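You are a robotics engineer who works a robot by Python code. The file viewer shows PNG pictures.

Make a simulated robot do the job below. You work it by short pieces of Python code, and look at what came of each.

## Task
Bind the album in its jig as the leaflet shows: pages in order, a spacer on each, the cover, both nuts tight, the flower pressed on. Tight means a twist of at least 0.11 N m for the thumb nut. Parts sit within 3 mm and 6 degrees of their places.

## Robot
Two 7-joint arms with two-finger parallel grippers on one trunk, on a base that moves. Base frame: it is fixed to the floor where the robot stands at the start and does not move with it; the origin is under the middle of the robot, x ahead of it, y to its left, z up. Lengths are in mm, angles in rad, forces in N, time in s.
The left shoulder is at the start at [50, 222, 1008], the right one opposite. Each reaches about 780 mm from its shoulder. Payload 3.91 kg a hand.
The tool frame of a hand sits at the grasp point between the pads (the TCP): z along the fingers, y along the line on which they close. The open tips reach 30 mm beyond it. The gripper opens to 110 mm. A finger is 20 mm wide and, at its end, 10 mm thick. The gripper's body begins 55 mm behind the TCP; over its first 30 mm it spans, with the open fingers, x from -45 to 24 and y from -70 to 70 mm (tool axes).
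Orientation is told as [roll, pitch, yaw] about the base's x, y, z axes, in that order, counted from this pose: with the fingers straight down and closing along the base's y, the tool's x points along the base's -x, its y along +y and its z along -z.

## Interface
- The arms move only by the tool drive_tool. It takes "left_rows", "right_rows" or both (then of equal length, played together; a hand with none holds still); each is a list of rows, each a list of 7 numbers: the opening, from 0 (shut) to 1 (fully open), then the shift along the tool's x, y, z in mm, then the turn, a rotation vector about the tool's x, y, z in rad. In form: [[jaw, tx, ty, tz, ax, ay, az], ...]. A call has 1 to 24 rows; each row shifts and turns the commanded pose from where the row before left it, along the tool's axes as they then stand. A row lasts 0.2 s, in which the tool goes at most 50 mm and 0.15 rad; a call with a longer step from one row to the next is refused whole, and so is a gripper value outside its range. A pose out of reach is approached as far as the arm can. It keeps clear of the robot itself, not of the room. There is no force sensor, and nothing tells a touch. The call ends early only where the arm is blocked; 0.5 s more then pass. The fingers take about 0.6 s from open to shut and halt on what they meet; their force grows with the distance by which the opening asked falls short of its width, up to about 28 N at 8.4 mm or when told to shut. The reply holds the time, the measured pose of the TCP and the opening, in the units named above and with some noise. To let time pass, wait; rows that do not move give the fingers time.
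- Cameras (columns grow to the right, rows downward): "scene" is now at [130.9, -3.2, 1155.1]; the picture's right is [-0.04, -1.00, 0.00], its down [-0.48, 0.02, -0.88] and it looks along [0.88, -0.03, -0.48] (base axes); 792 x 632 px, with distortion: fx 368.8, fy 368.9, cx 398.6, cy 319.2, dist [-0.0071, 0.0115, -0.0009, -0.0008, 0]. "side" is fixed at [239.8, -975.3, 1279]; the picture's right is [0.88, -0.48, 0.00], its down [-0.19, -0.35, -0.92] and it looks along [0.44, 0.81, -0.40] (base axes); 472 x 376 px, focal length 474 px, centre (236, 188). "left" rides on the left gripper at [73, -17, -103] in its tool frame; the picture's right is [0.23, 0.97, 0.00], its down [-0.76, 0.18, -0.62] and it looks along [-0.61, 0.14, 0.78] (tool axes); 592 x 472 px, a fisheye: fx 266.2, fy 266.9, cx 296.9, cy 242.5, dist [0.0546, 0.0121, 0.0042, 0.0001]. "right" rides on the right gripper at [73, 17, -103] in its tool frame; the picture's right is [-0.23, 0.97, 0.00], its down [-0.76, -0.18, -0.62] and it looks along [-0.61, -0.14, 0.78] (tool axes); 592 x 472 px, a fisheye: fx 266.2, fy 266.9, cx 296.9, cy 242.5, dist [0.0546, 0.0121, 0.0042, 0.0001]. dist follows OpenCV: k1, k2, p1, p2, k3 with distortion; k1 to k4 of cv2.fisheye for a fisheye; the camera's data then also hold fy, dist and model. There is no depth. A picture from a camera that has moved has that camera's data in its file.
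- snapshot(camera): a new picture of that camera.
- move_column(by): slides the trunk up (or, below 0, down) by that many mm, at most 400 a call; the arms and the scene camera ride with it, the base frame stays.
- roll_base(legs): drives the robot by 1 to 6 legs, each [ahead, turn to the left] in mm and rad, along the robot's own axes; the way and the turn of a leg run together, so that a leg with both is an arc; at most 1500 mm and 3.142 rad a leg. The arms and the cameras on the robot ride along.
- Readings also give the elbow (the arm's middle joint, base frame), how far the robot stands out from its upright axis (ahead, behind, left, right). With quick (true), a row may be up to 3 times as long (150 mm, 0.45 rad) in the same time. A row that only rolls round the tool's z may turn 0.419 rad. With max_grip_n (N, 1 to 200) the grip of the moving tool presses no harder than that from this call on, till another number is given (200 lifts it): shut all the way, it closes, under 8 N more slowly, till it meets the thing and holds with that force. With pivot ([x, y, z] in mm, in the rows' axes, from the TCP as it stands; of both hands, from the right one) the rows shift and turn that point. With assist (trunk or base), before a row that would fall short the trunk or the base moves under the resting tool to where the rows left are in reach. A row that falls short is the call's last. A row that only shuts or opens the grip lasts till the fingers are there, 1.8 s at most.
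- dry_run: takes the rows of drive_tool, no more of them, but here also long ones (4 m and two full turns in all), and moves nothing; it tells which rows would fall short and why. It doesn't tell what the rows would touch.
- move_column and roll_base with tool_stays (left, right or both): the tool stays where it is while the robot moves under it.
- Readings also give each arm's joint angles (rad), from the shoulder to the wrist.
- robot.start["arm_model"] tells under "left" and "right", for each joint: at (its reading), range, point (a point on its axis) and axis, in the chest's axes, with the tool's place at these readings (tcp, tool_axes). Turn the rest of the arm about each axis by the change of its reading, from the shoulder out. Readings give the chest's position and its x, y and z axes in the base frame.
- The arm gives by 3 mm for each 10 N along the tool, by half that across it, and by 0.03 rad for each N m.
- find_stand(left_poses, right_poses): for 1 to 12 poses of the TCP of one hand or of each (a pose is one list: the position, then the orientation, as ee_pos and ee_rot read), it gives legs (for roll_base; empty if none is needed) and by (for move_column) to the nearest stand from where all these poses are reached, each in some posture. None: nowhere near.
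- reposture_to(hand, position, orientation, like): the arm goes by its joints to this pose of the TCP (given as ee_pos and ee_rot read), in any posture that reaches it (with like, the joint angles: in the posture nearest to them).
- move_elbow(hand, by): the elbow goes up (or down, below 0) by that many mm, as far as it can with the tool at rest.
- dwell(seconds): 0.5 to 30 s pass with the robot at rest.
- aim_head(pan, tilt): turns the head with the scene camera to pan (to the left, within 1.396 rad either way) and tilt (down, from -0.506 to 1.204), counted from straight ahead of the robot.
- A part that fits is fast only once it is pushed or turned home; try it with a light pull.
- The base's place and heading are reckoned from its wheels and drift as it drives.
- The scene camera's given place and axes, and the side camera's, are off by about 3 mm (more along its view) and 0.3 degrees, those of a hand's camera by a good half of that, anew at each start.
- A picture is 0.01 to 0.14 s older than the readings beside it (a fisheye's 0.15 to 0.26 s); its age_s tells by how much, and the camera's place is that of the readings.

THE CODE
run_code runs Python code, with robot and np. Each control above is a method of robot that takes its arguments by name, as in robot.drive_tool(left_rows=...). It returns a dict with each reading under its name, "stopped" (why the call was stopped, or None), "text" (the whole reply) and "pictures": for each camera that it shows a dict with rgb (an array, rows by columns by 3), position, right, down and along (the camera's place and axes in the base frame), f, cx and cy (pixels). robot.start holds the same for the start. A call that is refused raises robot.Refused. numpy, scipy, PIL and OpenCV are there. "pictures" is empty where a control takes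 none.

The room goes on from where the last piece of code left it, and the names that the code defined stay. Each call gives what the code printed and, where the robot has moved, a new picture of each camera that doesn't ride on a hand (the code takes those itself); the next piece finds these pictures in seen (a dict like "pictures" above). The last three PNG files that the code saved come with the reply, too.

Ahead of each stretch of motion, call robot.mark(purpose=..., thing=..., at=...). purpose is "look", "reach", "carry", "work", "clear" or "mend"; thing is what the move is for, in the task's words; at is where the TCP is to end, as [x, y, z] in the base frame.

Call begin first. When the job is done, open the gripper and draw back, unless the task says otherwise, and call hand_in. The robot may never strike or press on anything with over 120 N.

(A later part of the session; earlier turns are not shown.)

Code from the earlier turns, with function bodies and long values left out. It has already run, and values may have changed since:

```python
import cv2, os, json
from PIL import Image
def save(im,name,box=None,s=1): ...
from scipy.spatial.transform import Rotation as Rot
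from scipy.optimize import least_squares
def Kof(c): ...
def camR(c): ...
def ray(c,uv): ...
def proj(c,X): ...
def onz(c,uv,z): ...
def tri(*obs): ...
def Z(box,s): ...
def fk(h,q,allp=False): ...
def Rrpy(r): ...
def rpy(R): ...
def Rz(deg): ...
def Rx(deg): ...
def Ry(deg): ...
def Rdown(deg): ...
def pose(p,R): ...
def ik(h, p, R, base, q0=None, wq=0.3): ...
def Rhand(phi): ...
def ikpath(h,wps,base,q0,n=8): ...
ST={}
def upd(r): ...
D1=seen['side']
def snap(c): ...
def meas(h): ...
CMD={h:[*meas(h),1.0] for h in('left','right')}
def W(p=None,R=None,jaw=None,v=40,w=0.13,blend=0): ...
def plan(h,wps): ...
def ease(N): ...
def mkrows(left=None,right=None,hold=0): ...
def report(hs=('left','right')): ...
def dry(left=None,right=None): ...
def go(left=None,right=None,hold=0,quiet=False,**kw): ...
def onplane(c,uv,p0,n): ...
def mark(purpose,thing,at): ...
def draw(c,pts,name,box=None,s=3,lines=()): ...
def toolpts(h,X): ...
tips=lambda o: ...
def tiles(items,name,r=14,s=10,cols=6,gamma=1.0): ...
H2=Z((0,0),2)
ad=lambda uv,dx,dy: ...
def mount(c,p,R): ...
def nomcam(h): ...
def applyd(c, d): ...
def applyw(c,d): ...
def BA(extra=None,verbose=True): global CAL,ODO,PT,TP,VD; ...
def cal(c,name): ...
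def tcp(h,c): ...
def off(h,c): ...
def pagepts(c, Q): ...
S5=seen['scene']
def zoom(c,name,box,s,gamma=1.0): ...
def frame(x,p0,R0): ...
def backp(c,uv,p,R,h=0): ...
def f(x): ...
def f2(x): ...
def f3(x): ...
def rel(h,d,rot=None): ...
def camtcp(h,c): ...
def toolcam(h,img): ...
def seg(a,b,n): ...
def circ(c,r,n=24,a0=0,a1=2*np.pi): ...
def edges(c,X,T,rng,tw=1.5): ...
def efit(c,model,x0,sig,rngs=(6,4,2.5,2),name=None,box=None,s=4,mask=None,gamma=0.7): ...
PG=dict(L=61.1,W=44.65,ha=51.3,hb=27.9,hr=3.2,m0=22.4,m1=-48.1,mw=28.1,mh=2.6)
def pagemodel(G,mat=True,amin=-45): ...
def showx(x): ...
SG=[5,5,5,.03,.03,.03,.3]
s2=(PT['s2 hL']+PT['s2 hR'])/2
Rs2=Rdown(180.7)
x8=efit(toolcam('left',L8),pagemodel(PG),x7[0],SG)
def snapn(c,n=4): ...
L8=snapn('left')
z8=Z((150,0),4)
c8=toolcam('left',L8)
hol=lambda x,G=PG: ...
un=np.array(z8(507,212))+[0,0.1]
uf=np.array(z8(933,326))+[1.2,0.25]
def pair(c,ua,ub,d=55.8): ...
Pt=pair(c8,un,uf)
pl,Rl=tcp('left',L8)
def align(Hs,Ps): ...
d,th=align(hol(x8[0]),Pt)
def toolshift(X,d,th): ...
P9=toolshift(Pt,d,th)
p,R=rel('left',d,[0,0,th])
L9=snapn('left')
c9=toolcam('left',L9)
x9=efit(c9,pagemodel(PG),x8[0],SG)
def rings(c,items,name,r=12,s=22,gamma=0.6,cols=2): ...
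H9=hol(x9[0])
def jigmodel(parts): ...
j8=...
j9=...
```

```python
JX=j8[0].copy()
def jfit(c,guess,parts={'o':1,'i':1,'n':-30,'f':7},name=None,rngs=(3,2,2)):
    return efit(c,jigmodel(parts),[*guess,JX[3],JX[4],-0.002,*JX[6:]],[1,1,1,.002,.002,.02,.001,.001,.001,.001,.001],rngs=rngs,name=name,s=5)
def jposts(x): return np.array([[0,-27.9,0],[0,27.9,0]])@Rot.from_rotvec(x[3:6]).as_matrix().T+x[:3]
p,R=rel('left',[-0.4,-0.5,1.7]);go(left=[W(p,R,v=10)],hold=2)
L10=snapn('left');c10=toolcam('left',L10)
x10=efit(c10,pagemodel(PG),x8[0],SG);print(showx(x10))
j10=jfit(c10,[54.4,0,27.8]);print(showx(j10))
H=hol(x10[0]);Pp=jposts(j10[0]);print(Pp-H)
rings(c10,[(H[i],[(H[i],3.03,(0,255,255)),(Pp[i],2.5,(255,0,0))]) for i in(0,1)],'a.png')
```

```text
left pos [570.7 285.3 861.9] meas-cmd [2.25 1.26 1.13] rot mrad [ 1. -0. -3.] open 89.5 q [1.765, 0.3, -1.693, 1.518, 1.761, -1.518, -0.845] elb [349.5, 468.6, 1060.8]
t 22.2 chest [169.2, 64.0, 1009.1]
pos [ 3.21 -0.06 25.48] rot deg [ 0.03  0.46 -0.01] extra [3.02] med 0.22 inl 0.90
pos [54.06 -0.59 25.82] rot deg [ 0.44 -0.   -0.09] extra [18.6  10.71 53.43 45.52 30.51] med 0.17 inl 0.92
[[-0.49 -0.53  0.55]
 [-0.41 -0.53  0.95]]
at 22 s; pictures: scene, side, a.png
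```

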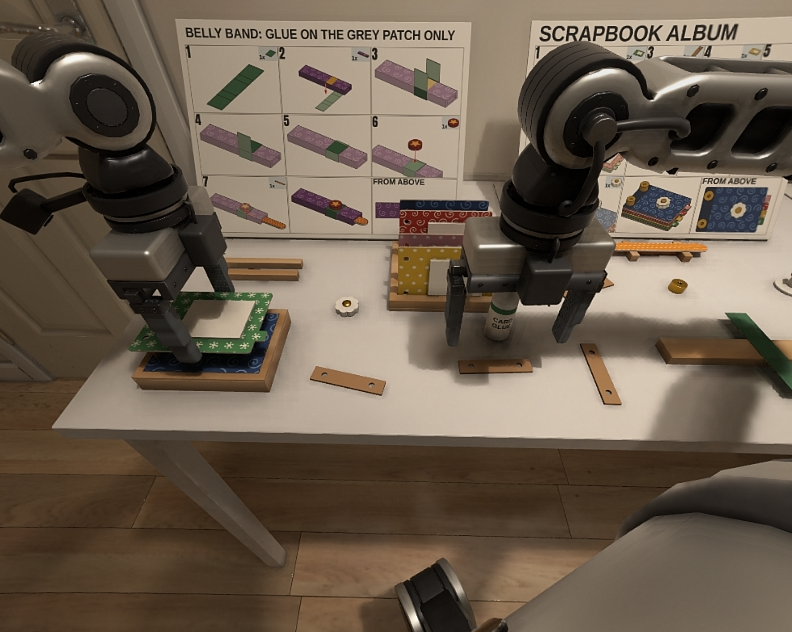

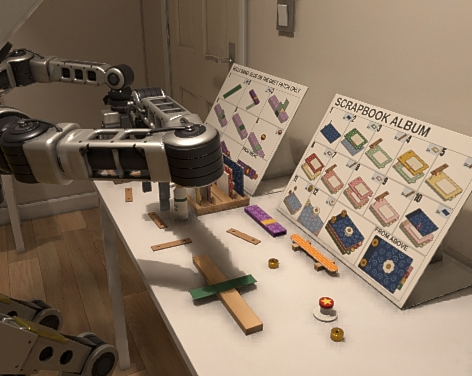

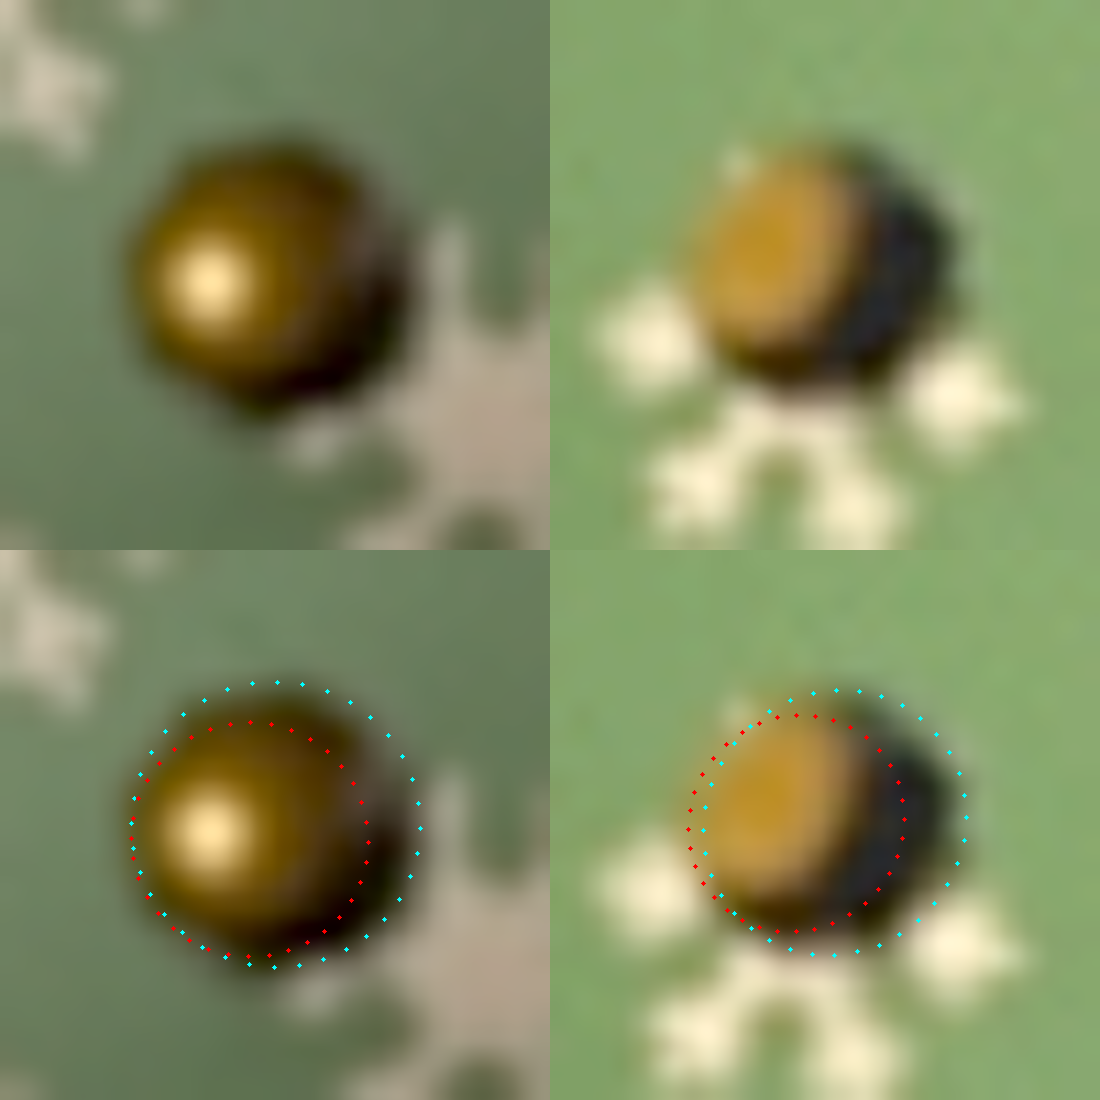

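```python
def jigmodel(parts):
    def m(x):
        ao,ai,wo,wi,h=x[6:11];S=[]
        if 'o' in parts:S+=[seg((ao,-wo+1,h),(ao,wo-1,h),40)]
        if 'i' in parts:S+=[seg((ai,-wi+1,h),(ai,wi-3,h),30)]
        S+=[seg((ao-1,-wo,h),(parts.get('n',0),-wo,h),24)]
        if 'f' in parts:S+=[seg((ao-1,wo,h),(parts['f'],wo,h),10)]
        if 'in' in parts:S+=[seg((ai-1,-wi,h),(parts['in'],-wi,h),10),seg((ai-1,wi,h),(parts['in'],wi,h),10)]
        R=Rot.from_rotvec(x[3:6]).as_matrix()
        return np.vstack([a for a,b in S])@R.T+x[:3],np.vstack([b for a,b in S])@R.T
    return m
def jfit(c,guess,parts={'o':1,'i':1,'n':-20},name=None,rngs=(3,2,2),sz=0.05):
    return efit(c,jigmodel(parts),[*guess,JX[3],JX[4],-0.002,*JX[6:]],[1,1,sz,.001,.001,.02,.001,.001,.001,.001,.001],rngs=rngs,name=name,s=5)
print(showx(jfit(c9,[54.4,0,29.3])));print(showx(jfit(c10,[54.4,0,27.7])))
def look(z,name='a.png',x0=None,G=PG,mat=True):
    L=snapn('left');c=toolcam('left',L)
    x=efit(c,pagemodel(G,mat),x8[0] if x0 is None else x0,SG);print('page',showx(x))
    H=hol(x[0],G);j=jfit(c,[*H.mean(0)[:2],z]);print('jig',showx(j))
    Pp=jposts(j[0]);print(Pp-H)
    rings(c,[(H[i],[(H[i],3.03,(0,255,255)),(Pp[i],2.5,(255,0,0))]) for i in(0,1)],name)
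    return c,x,j,Pp-H
p,R=rel('left',[-0.25,-1.0,0]);go(left=[W(p,R,v=10)],hold=2)
c11,x11,j11,e=look(27.7)
```

```text
pos [54.  -0.5 29.3] rot deg [ 0.44  0.   -0.12] extra [18.6  10.71 53.43 45.52 30.51] med 0.16 inl 0.94
pos [54.02 -1.02 27.7 ] rot deg [ 0.44  0.   -0.09] extra [18.6  10.71 53.43 45.52 30.51] med 0.11 inl 0.95
left pos [568.7 284.4 861.7] meas-cmd [1.26 0.57 0.93] rot mrad [-5. -3. -6.] open 89.5 q [1.765, 0.305, -1.691, 1.531, 1.759, -1.515, -0.841] elb [347.5, 472.1, 1062.6]
t 22.9 chest [169.3, 64.1, 1009.1]
page pos [ 3.18 -0.06 25.49] rot deg [ 0.04  0.5  -0.01] extra [3.1] med 0.21 inl 0.92
jig pos [54.13  0.26 27.7 ] rot deg [ 0.44  0.01 -0.2 ] extra [18.6  10.71 53.43 45.52 30.51] med 0.13 inl 0.87
[[-0.44  0.33  2.46]
 [-0.25  0.33  2.85]]
at 23 s; pictures: scene, side, a.png
```

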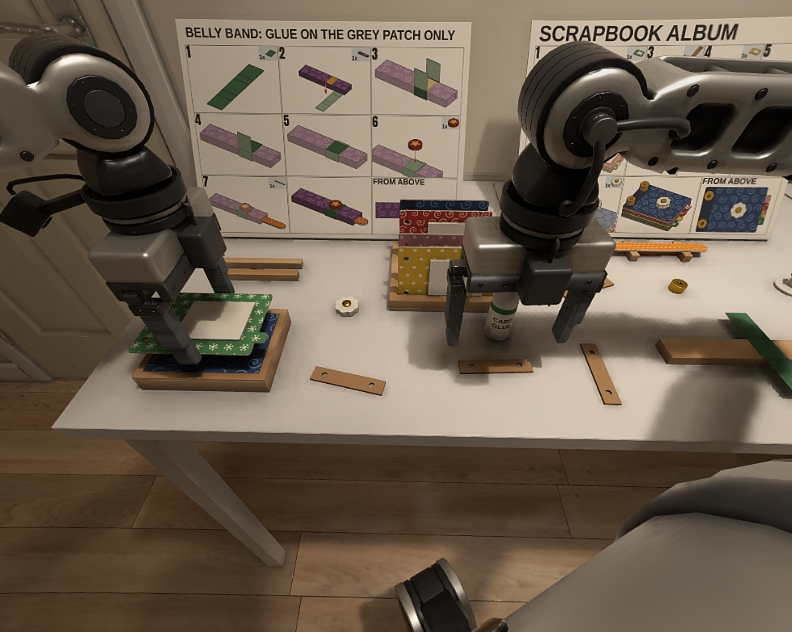

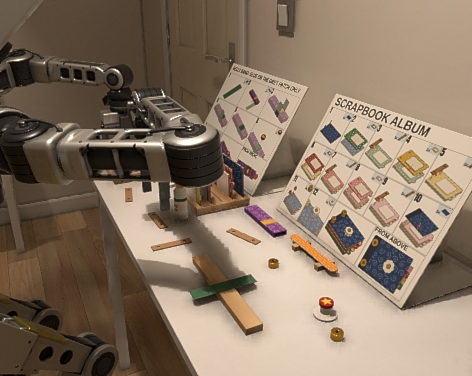

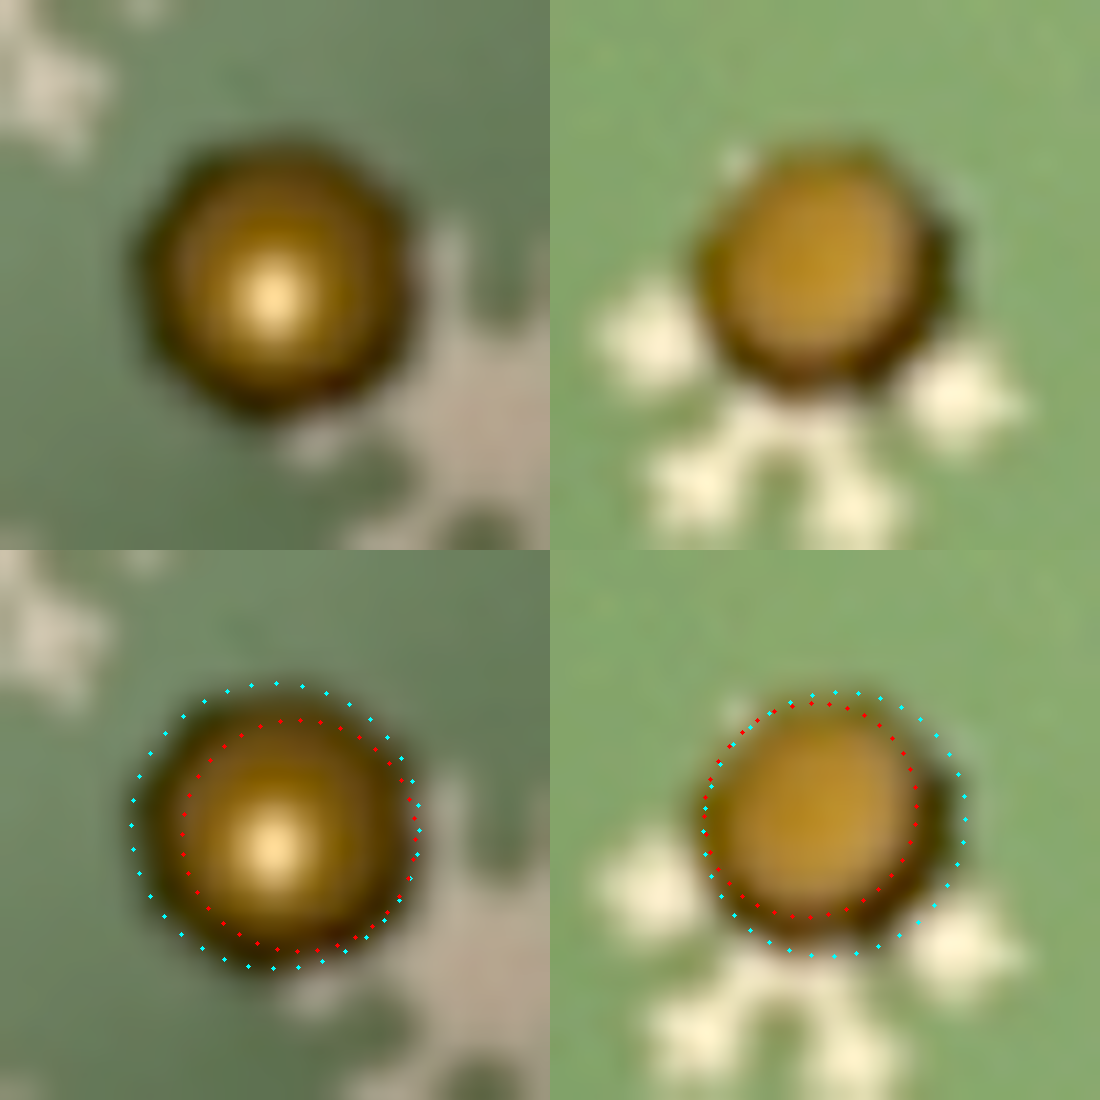

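```python
p,R=rel('left',[-0.25,0.0,4]);go(left=[W(p,R,v=1.5)],hold=2)
c12,x12,j12,e=look(23.7)
```

```text
left pos [568.7 284.8 857.1] meas-cmd [1.27 1.22 0.33] rot mrad [-5. -1. -6.] open 89.5 q [1.758, 0.305, -1.695, 1.532, 1.754, -1.51, -0.84] elb [348.5, 473.0, 1058.3]
t 24.2 chest [169.3, 64.1, 1009.1]
page pos [ 3.31  0.03 25.26] rot deg [0.64 0.63 0.16] extra [2.18] med 0.24 inl 0.84
jig pos [54.28  0.69 23.7 ] rot deg [ 0.44  0.   -0.14] extra [18.6  10.71 53.43 45.52 30.51] med 0.11 inl 0.88
[[-0.47  0.51 -0.9 ]
 [-0.18  0.51 -1.09]]
at 24 s; pictures: scene, side, a.png
```

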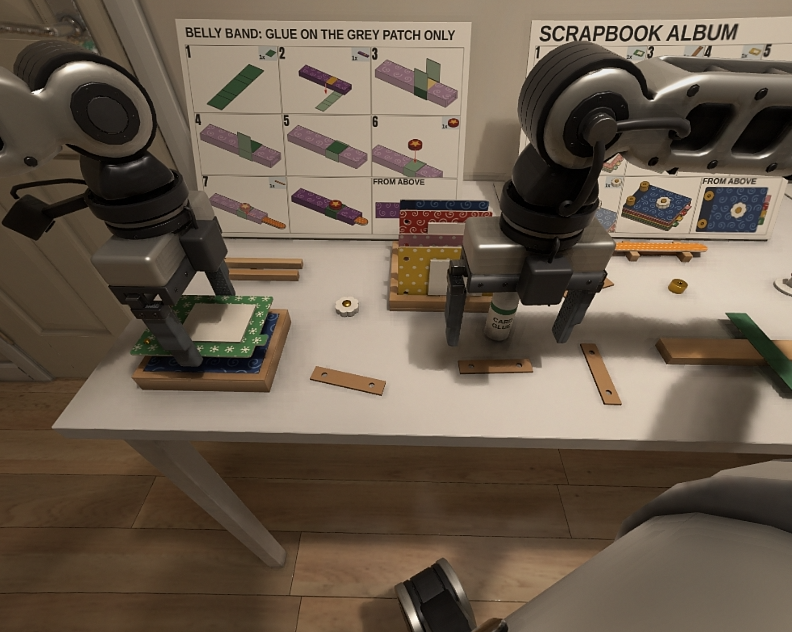

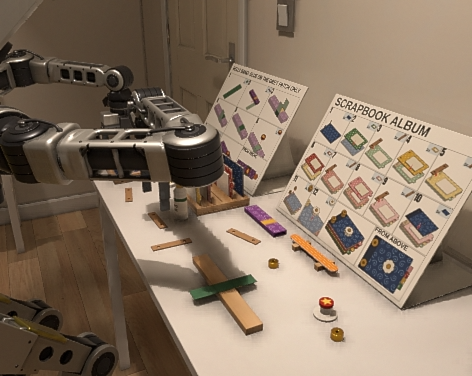

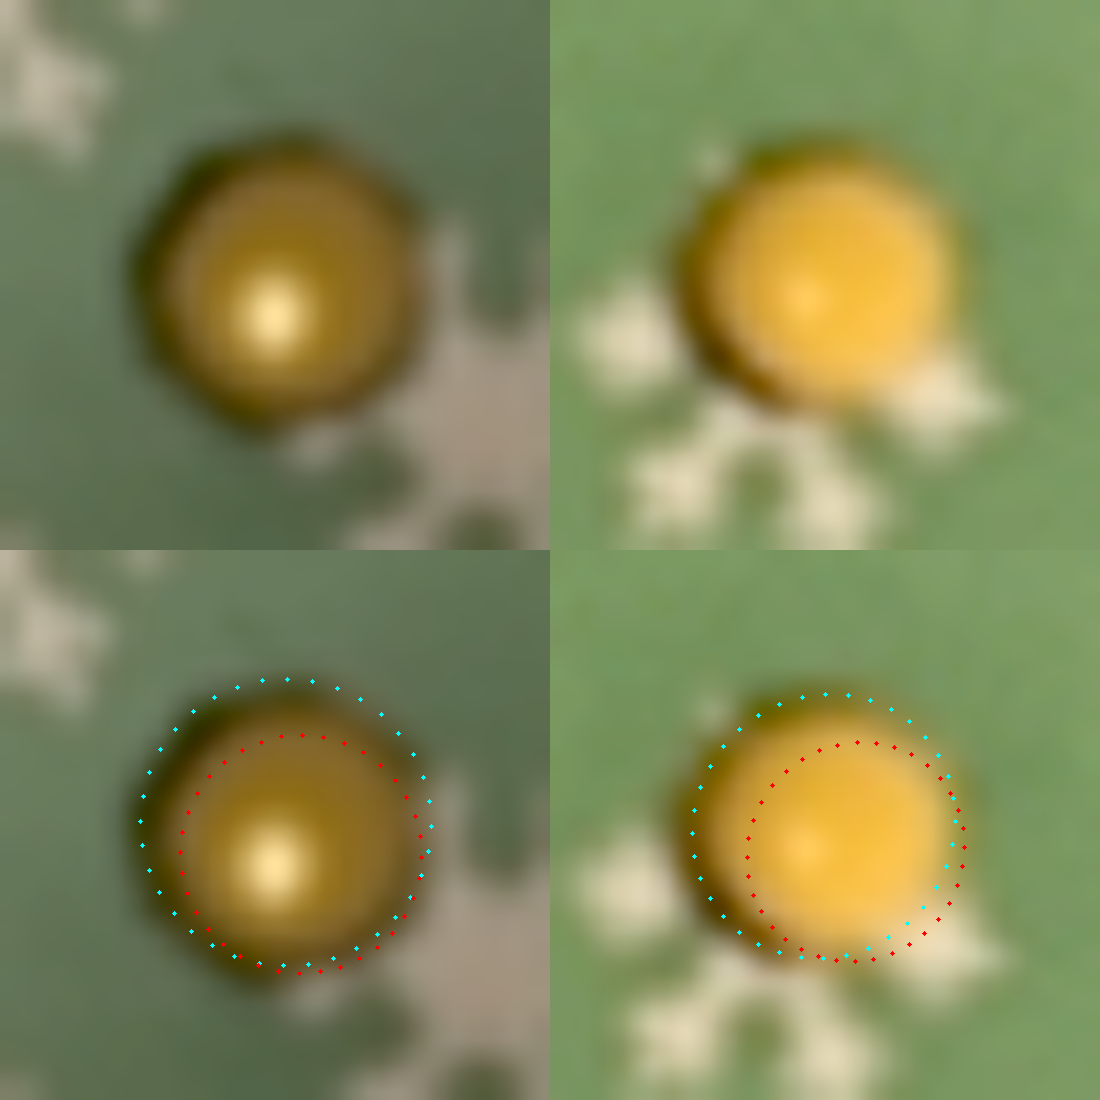

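```python
LPOST=[np.array(CMD['left'][0]),CMD['left'][1].copy()]  # commanded pose with post tops at tool z 23.7
p,R=rel('left',[-0.2,0.3,23]);mark('carry','green page',p);go(left=[W(p,R,v=7)],hold=2)
L13=snapn('left');c13=toolcam('left',L13)
x13=efit(c13,pagemodel(PG),x8[0],SG,name='a.png');print(showx(x13))
j13=jfit(c13,[54.4,0,0.7],parts={'o':1,'n':-20,'f':-10},name='b.png',sz=2);print(showx(j13))
```

```text
left pos [567.5 284.4 834.8] meas-cmd [-0.22  1.03  1.03] rot mrad [-3. -5. -5.] open 89.5 q [1.716, 0.309, -1.714, 1.541, 1.712, -1.471, -0.833] elb [348.4, 475.3, 1046.3]
t 25.7 chest [169.1, 64.1, 1009.2]
pos [ 3.11 -0.04 25.39] rot deg [0.04 0.72 0.01] extra [3.26] med 0.25 inl 0.83
pos [53.43  0.58  1.19] rot deg [ 0.44  0.   -0.21] extra [18.6  10.71 53.43 45.52 30.51] med 0.10 inl 0.97
at 26 s; pictures: scene, side, a.png, b.png
```

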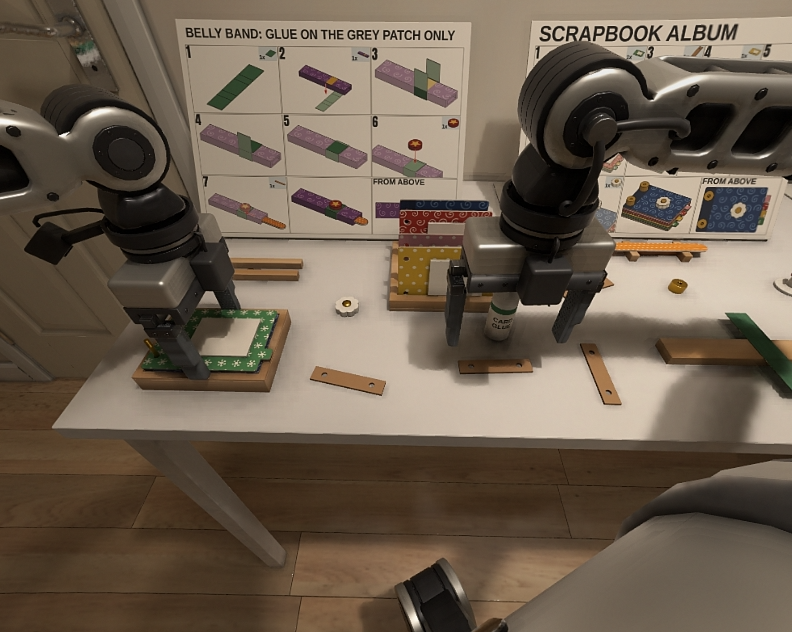

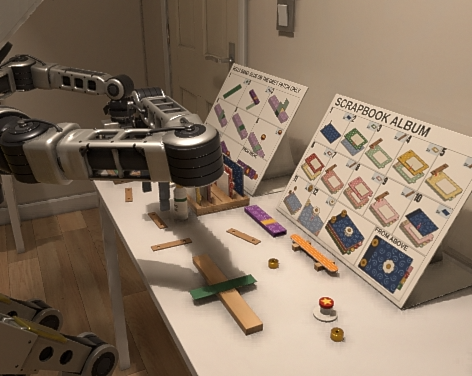

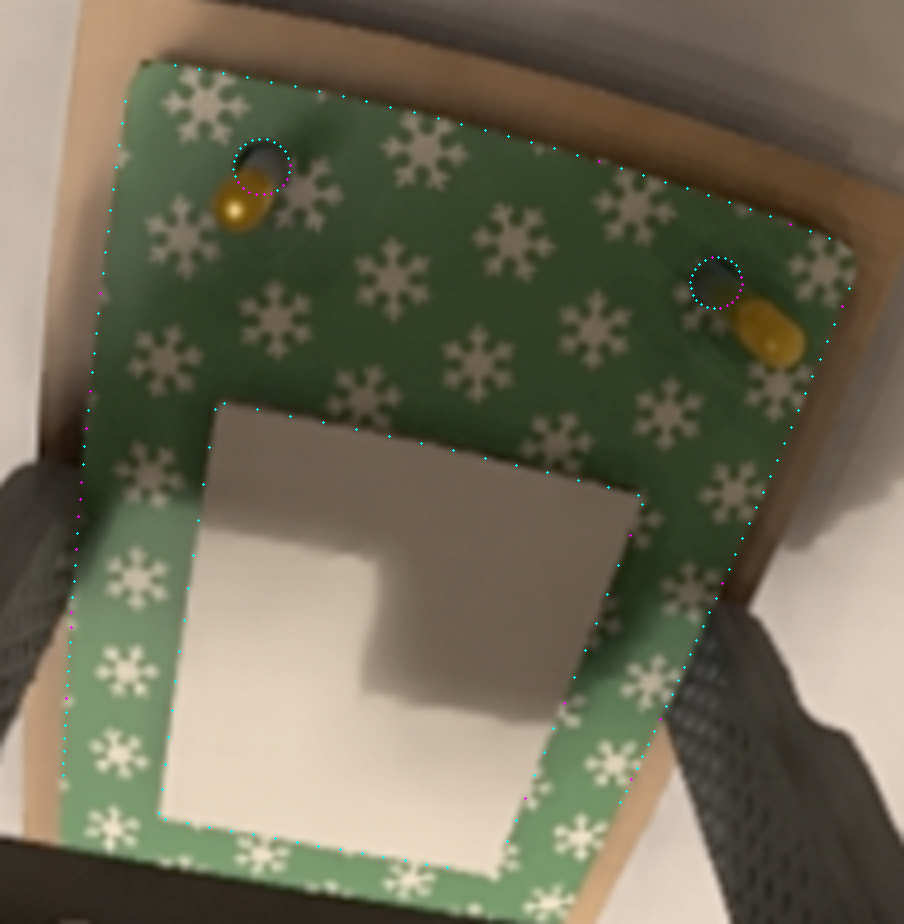

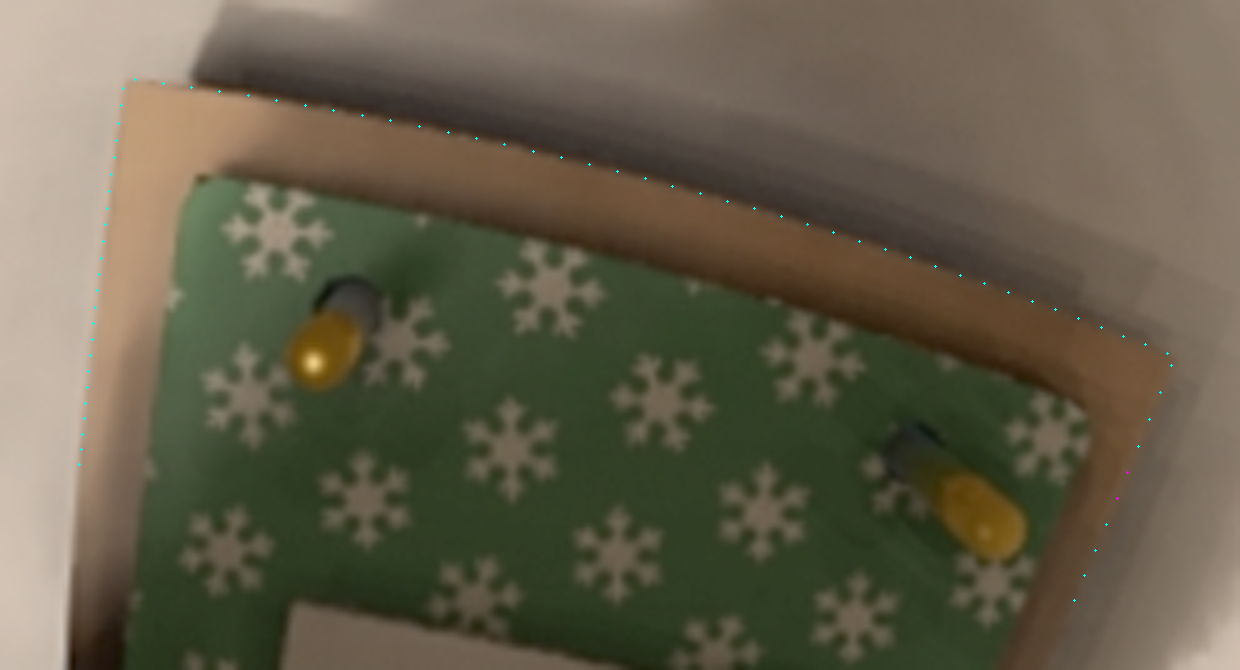

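```python
R13=snapn('right');cr=toolcam('right',R13)
def spmodel(ends=True):
    def m(x):
        Lh,Wh,hr=x[6:9]
        S=[seg((Wh,-Lh+2,0),(Wh,Lh-2,0),36),seg((-Wh,-Lh+2,0),(-Wh,Lh-2,0),36),circ((0,-27.9,0),hr,20),circ((0,27.9,0),hr,20)]
        if ends:S+=[seg((-Wh+1.5,-Lh,0),(Wh-1.5,-Lh,0),10),seg((-Wh+1.5,Lh,0),(Wh-1.5,Lh,0),10)]
        R=Rot.from_rotvec(x[3:6]).as_matrix()
        return np.vstack([a for a,b in S])@R.T+x[:3],np.vstack([b for a,b in S])@R.T
    return m
g=pair(cr,H2(516,344),H2(665,311));print(g)
sx=efit(cr,spmodel(),[*g.mean(0),0,0,0,44,9.5,3],[3,3,3,.004,.004,.03,3,2,.3],rngs=(4,3,2,1.5),name='a.png',s=9);print(showx(sx))
pr,Rr=tcp('right',R13);print(pr,pr+Rr@sx[0][:3],CMD['right'][0]+CMD['right'][1]@sx[0][:3])
```

```text
[[  0.16 -29.76  79.34]
 [  0.25  26.04  79.34]]
pos [ 0.55 -1.95 79.47] rot deg [0.02 0.   0.3 ] extra [41.82  8.69  3.3 ] med 0.07 inl 0.96
[542.37 -37.52 861.68] [542.64 -35.94 782.19] [543.53 -33.71 782.53]
at 26 s; pictures: a.png
```

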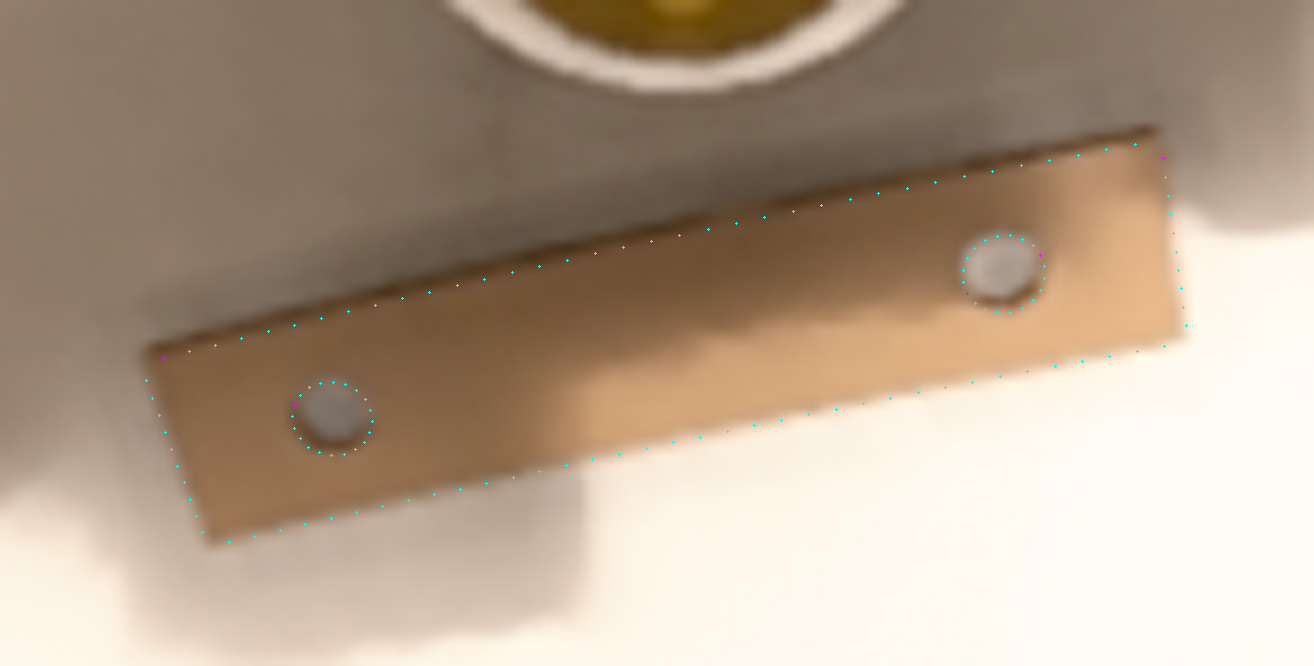

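```python
LWAIT=np.array([440,465,960.])
mark('clear','green page',LWAIT)
p,R=rel('left',[0,0,1.0]);go(left=[W(p,jaw=102/110)],hold=1,quiet=True)
L14=snap('left')
p0=CMD['left'][0]
pg,Rg=rel('right',[0.5,-2.0,52.2],[0,0,0.004])
wl=[W(p0+[0,0,75],v=30,blend=25),W(LWAIT,jaw=1.0)]
wr=[W(pg+[0,0,12],Rg,jaw=96/110,v=25),W(pg,v=6)]
mark('reach','spacer',pg)
go(left=wl,right=wr,hold=2)
R14=snapn('right');cr=toolcam('right',R14)
sx2=efit(cr,spmodel(),[0,0,27,0,0,0,41.82,8.69,3.3],[3,3,3,.004,.004,.03,.001,.001,.3],rngs=(4,3,2,1.5),name='a.png',s=6,box=(190,130,420,250));print(showx(sx2))
save(L14['rgb'],'b.png',(150,0,450,290),3)
```

```text
left pos [440.5 463.4 962.2] meas-cmd [ 0.5 -1.6  2.2] rot mrad [-4. -9. -7.] open 107.6 q [1.963, 0.953, -1.6, 1.813, 1.866, -1.789, -1.157] elb [178.1, 570.1, 1079.2]
right pos [543.7 -33.8 812.7] meas-cmd [ 0.22 -0.14  2.9 ] rot mrad [ 9.  0. -2.] open 95.4 q [1.7, 1.271, -1.744, 2.4, -1.581, 1.501, 1.552] elb [523.4, -323.7, 1021.4]
t 29.2 chest [168.2, 64.4, 1009.1]
pos [ 3.85  0.08 20.1 ] rot deg [ 0.01 -0.02 -5.3 ] extra [41.82  8.69  3.98] med 0.79 inl 0.33
at 29 s; pictures: scene, side, a.png, b.png
```

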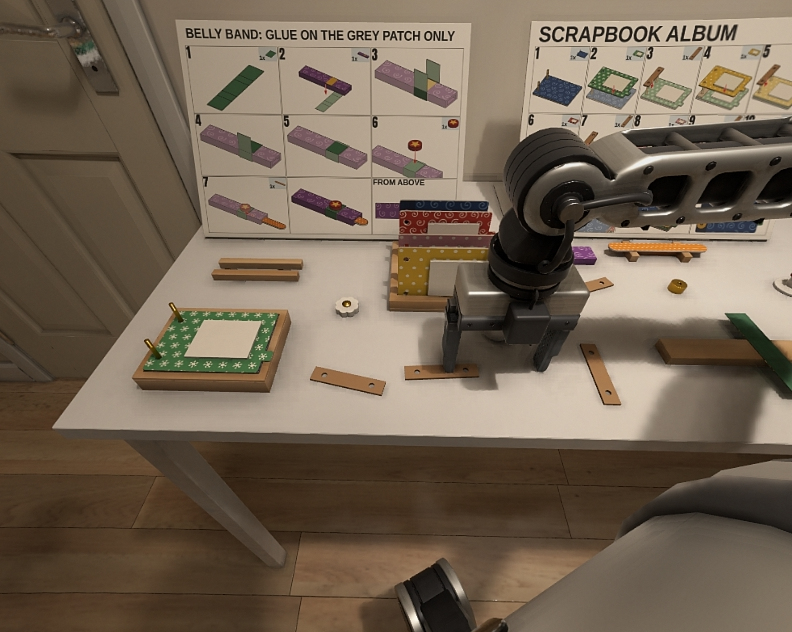

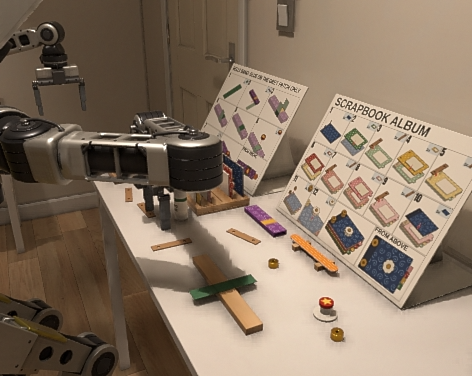

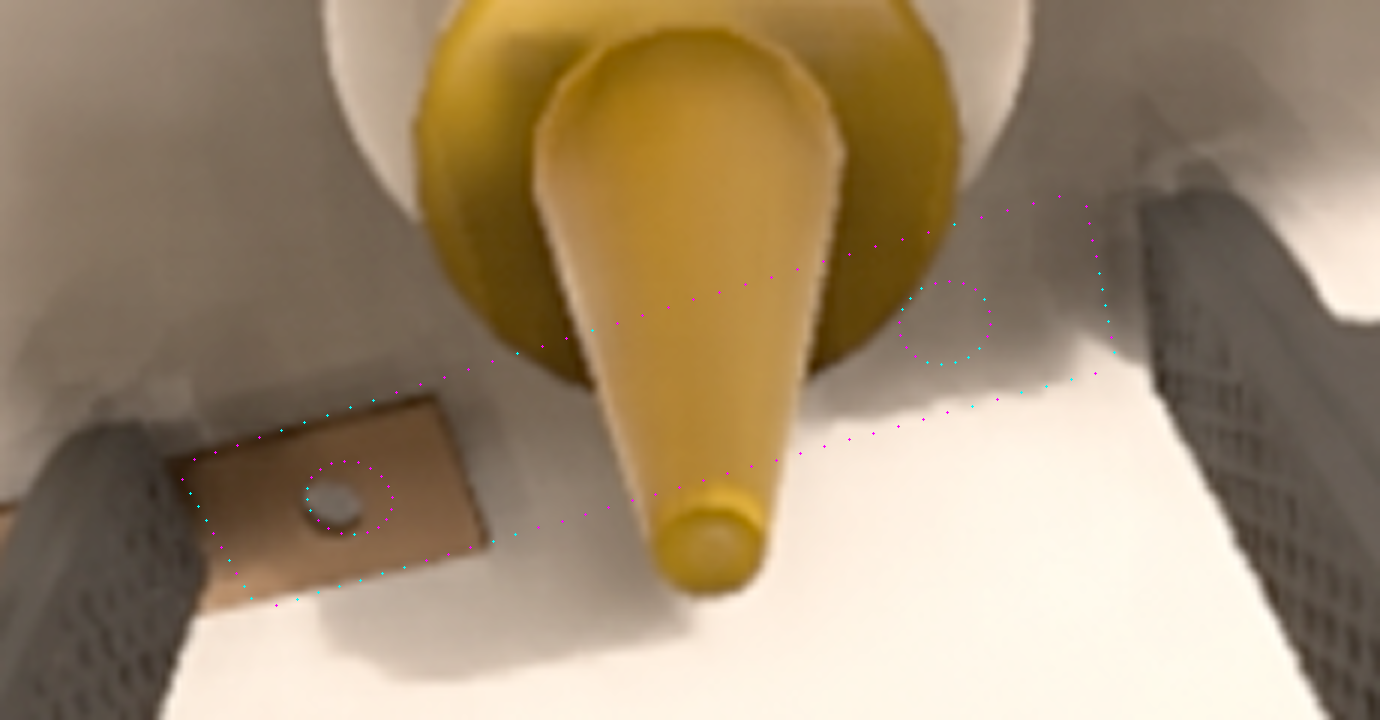

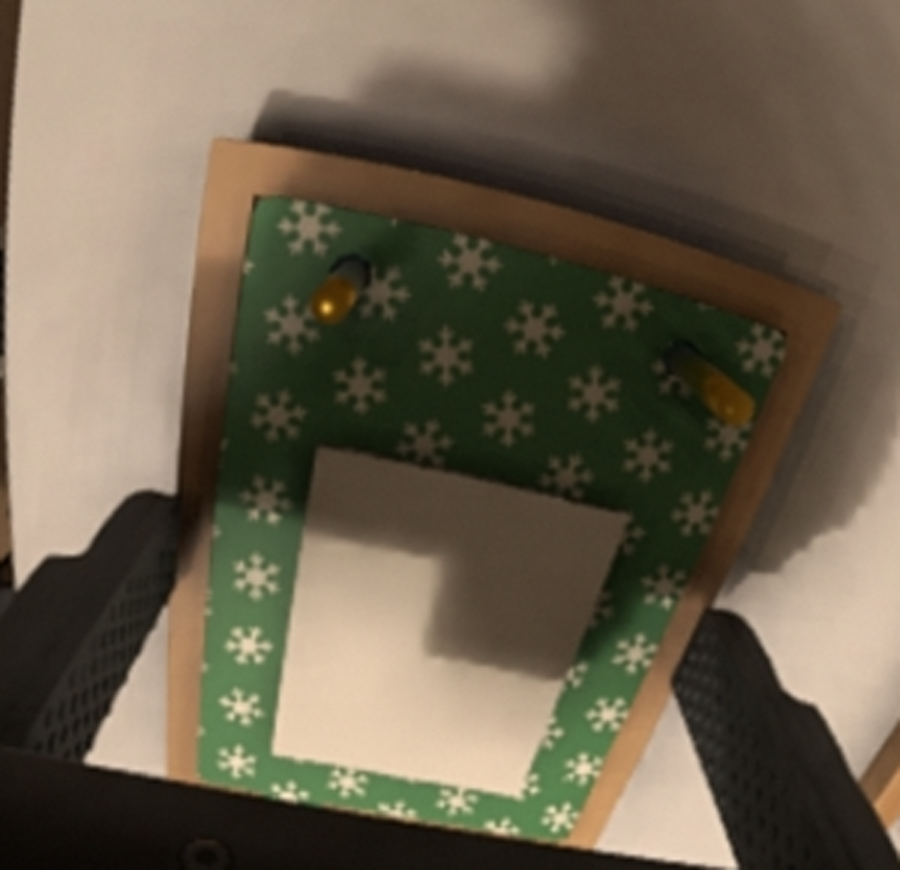

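```python
S14=seen['scene'];D14=seen['side']
save(np.vstack([S5['rgb'][250:420,380:640],S14['rgb'][250:420,380:640]]),'a.png',None,4)
save(np.hstack([D1['rgb'][150:270,110:230],D14['rgb'][150:270,110:230]]),'b.png',None,6)
draw(cal(R14,'right'),[PT['glue tip']],'c.png',None,2)
keep={h:list(CMD[h]) for h in CMD}
CMD['right']=[np.array([s2[0],s2[1],862]),Rs2,104/110];CMD['left']=[p0,keep['left'][1],102/110]
rows,_=mkrows(wl,wr,2)
for a,b in zip(rows['left_rows'],rows['right_rows']):print(np.array(a),np.array(b))
CMD.update(keep)
print(ST)
```

```text
[  0.93   0.     0.   -10.08   0.     0.     0.  ] [ 0.94  0.05 -0.19  3.8   0.    0.    0.  ]
[  0.93   0.     0.   -23.05   0.     0.     0.  ] [ 0.92  0.11 -0.43  8.69  0.    0.    0.  ]
[  0.93   1.5   -1.14 -29.25   0.     0.     0.  ] [ 0.9   0.13 -0.54 10.86  0.    0.    0.  ]
[  0.94  21.94 -16.68 -19.55   0.     0.     0.  ] [ 0.88  0.13 -0.54 10.86  0.    0.    0.  ]
[  0.95  29.77 -22.63  -8.8    0.     0.     0.  ] [ 0.87  0.07 -0.3   7.16  0.    0.    0.  ]
[  0.96  29.77 -22.63  -8.8    0.     0.     0.  ] [0.87 0.   0.   2.61 0.   0.   0.  ]
[  0.97  29.77 -22.63  -8.8    0.     0.     0.  ] [0.87 0.   0.   2.61 0.   0.   0.  ]
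[  0.99  29.77 -22.63  -8.8    0.     0.     0.  ] [0.87 0.   0.   2.61 0.   0.   0.  ]
[  1.    23.82 -18.11  -7.04   0.     0.     0.  ] [0.87 0.   0.   2.09 0.   0.   0.  ]
[ 1.   10.42 -7.92 -3.08  0.    0.    0.  ] [0.87 0.   0.   0.91 0.   0.   0.  ]
[1. 0. 0. 0. 0. 0. 0.] [0.87 0.   0.   0.   0.   0.   0.  ]
[1. 0. 0. 0. 0. 0. 0.] [0.87 0.   0.   0.   0.   0.   0.  ]
{'stopped': None, 'time': 29.2, 'left_ee_pos': [440.5, 463.4, 962.2], 'left_ee_rot': [0.009, -0.004, -1.615], 'left_opening': 107.6, 'left_joint angles': [1.963, 0.953, -1.6, 1.813, 1.866, -1.789, -1.157], 'left_elbow': [178.1, 570.1, 1079.2], 'right_ee_pos': [543.7, -33.8, 812.7], 'right_ee_rot': [-0.009, 0.0, -3.135], 'right_opening': 95.4, 'right_joint angles': [1.7, 1.271, -1.744, 2.4, -1.581, 1.501, 1.552], 'right_elbow': [523.4, -323.7, 1021.4], 'trunk travel left (down, up)': [-250.0, 232.0], 'robot x, y, heading': [167.2, 61.9, 0.435], 'stands out': [482.0, 293.0, 516.0, 562.0], 'chest position': [168.2, 64.4, 1009.1], 'chest axes': [[0.907, 0.4211, 0.0004], [-0.4211, 0.907, 0.0], [-0.0003, -0.0002, 1.0]], 'head pan, tilt': [-0.452, 0.799], "left joints allow a turn about the tool's z of": [1.745, -4.189], "right joints allow a turn about the tool's z of": [1.396, -4.538]}
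at 29 s; pictures: a.png, b.png, c.png
```

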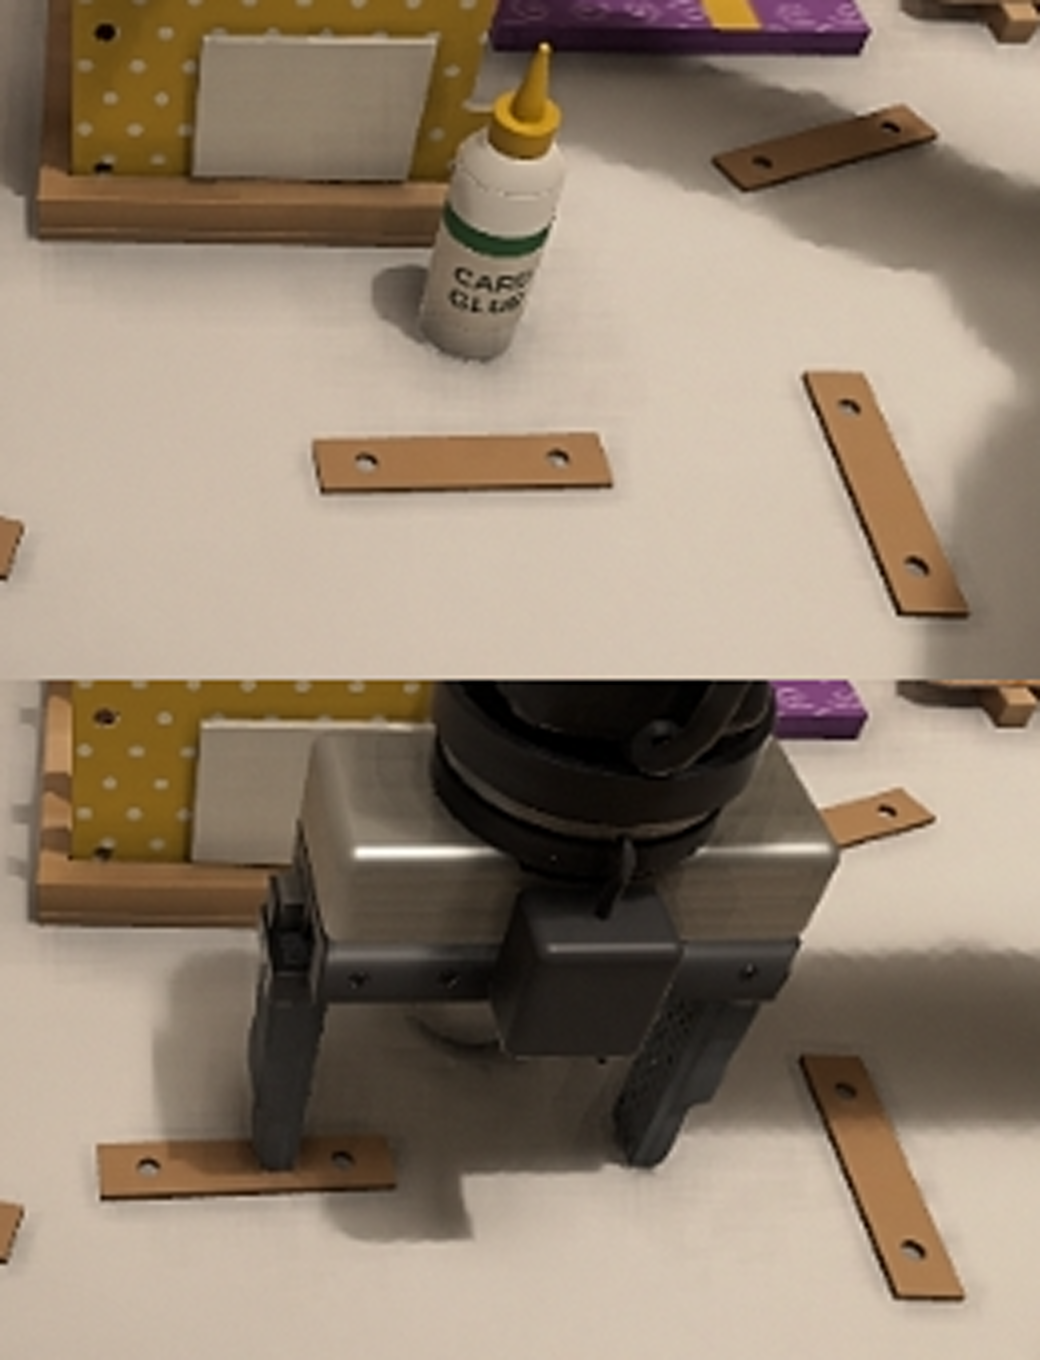

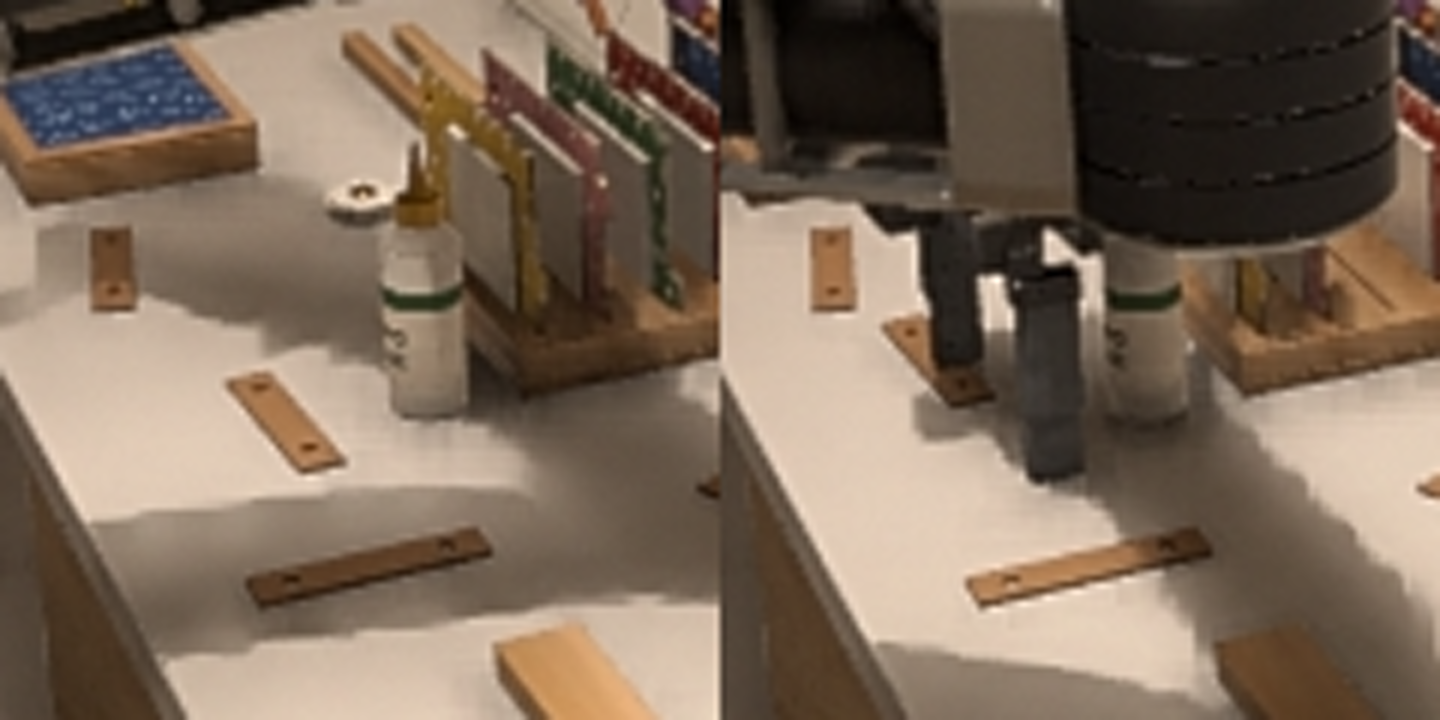

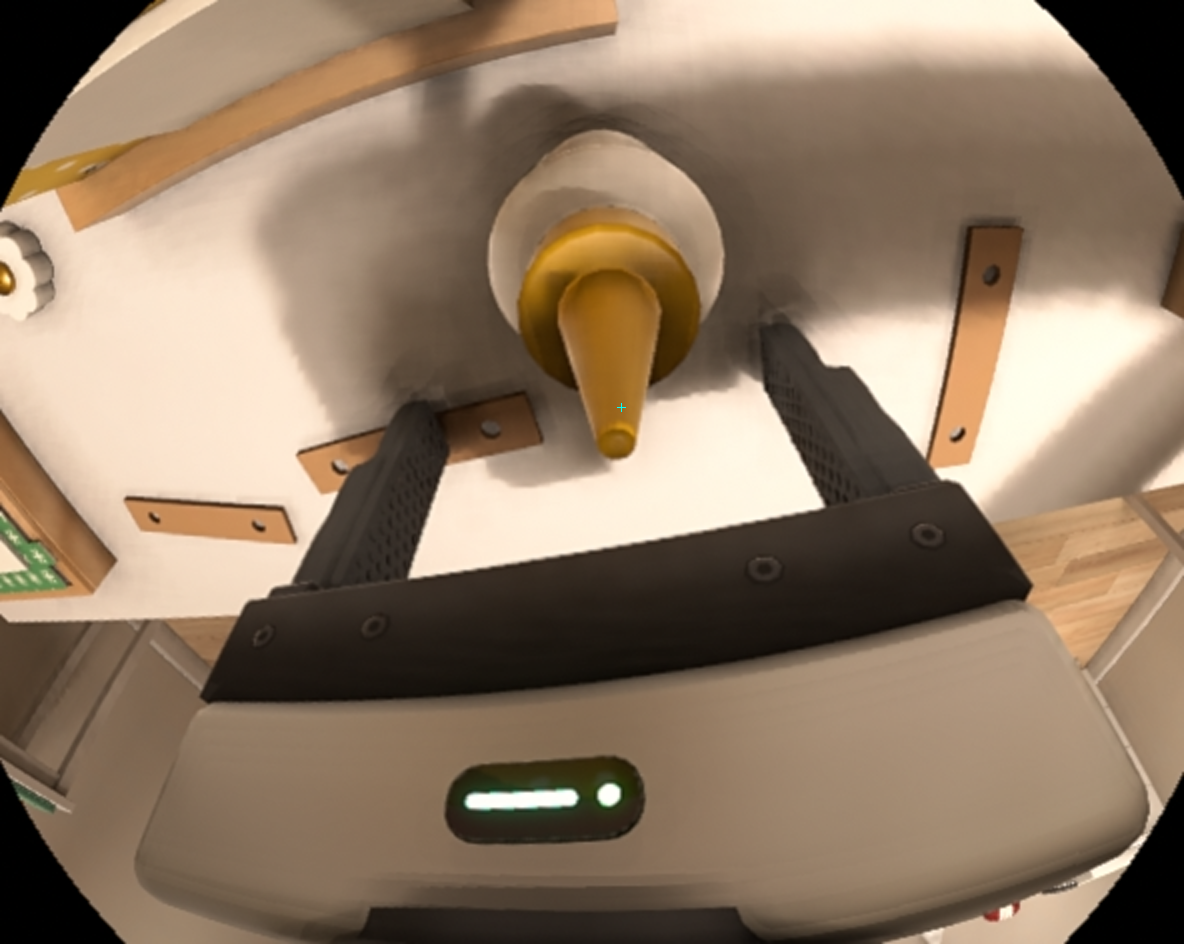

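```python
g=pair(cr,H2(340,466),H2(491,428));print(g)
g=onz(cr,[H2(298,452),H2(319,492),H2(526,393),H2(544,441),H2(491,428)],30);print(g)
cen=g[:4].mean(0);a=(g[2]+g[3]-g[0]-g[1]);th=np.arctan2(-a[0],a[1]);print(cen,np.degrees(th))
p0=CMD['right'][0];p,R=rel('right',[cen[0],cen[1],0],[0,0,th])
mark('mend','spacer',p)
go(right=[W(p0+[0,0,22],jaw=102/110,v=15,blend=8),W(p+[0,0,16],R,v=25)],hold=2)
def spfit(h,guess,name='a.png',rngs=(6,4,2.5,1.5),sig=[3,3,3,.004,.004,.03],img=None):
    img=snapn(h) if img is None else img;c=toolcam(h,img)
    x=efit(c,spmodel(),[*guess,*([0]*(6-len(guess))),41.82,8.69,3.3],[*sig,.001,.001,.3],rngs=rngs,name=name,s=7);print('spacer',showx(x));return x[0],c
sx,c=spfit('right',[0,0,43])
```

```text
[[ -6.59 -89.32  31.55]
 [ -5.57 -33.53  31.55]]
[[   3.35 -100.5    30.  ]
 [ -13.84 -102.22   30.  ]
 [   4.06  -19.18   30.  ]
 [ -12.98  -18.79   30.  ]
 [  -4.7   -32.96   30.  ]]
[ -4.85 -60.17  30.  ] -0.5430454150399999
right pos [537.1  24.6 825.5] meas-cmd [-1.03 -1.87 -0.3 ] rot mrad [-0.  1. -0.] open 101.4 q [1.7, 1.009, -1.688, 2.321, -1.527, 1.518, 1.724] elb [567.5, -259.1, 1030.3]
t 30.7 chest [168.4, 64.4, 1009.1]
spacer pos [-0.07 -3.41 42.78] rot deg [ -0.02 -16.61  -0.64] extra [41.82  8.69  3.31] med 0.14 inl 0.83
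at 31 s; pictures: scene, side, a.png
```

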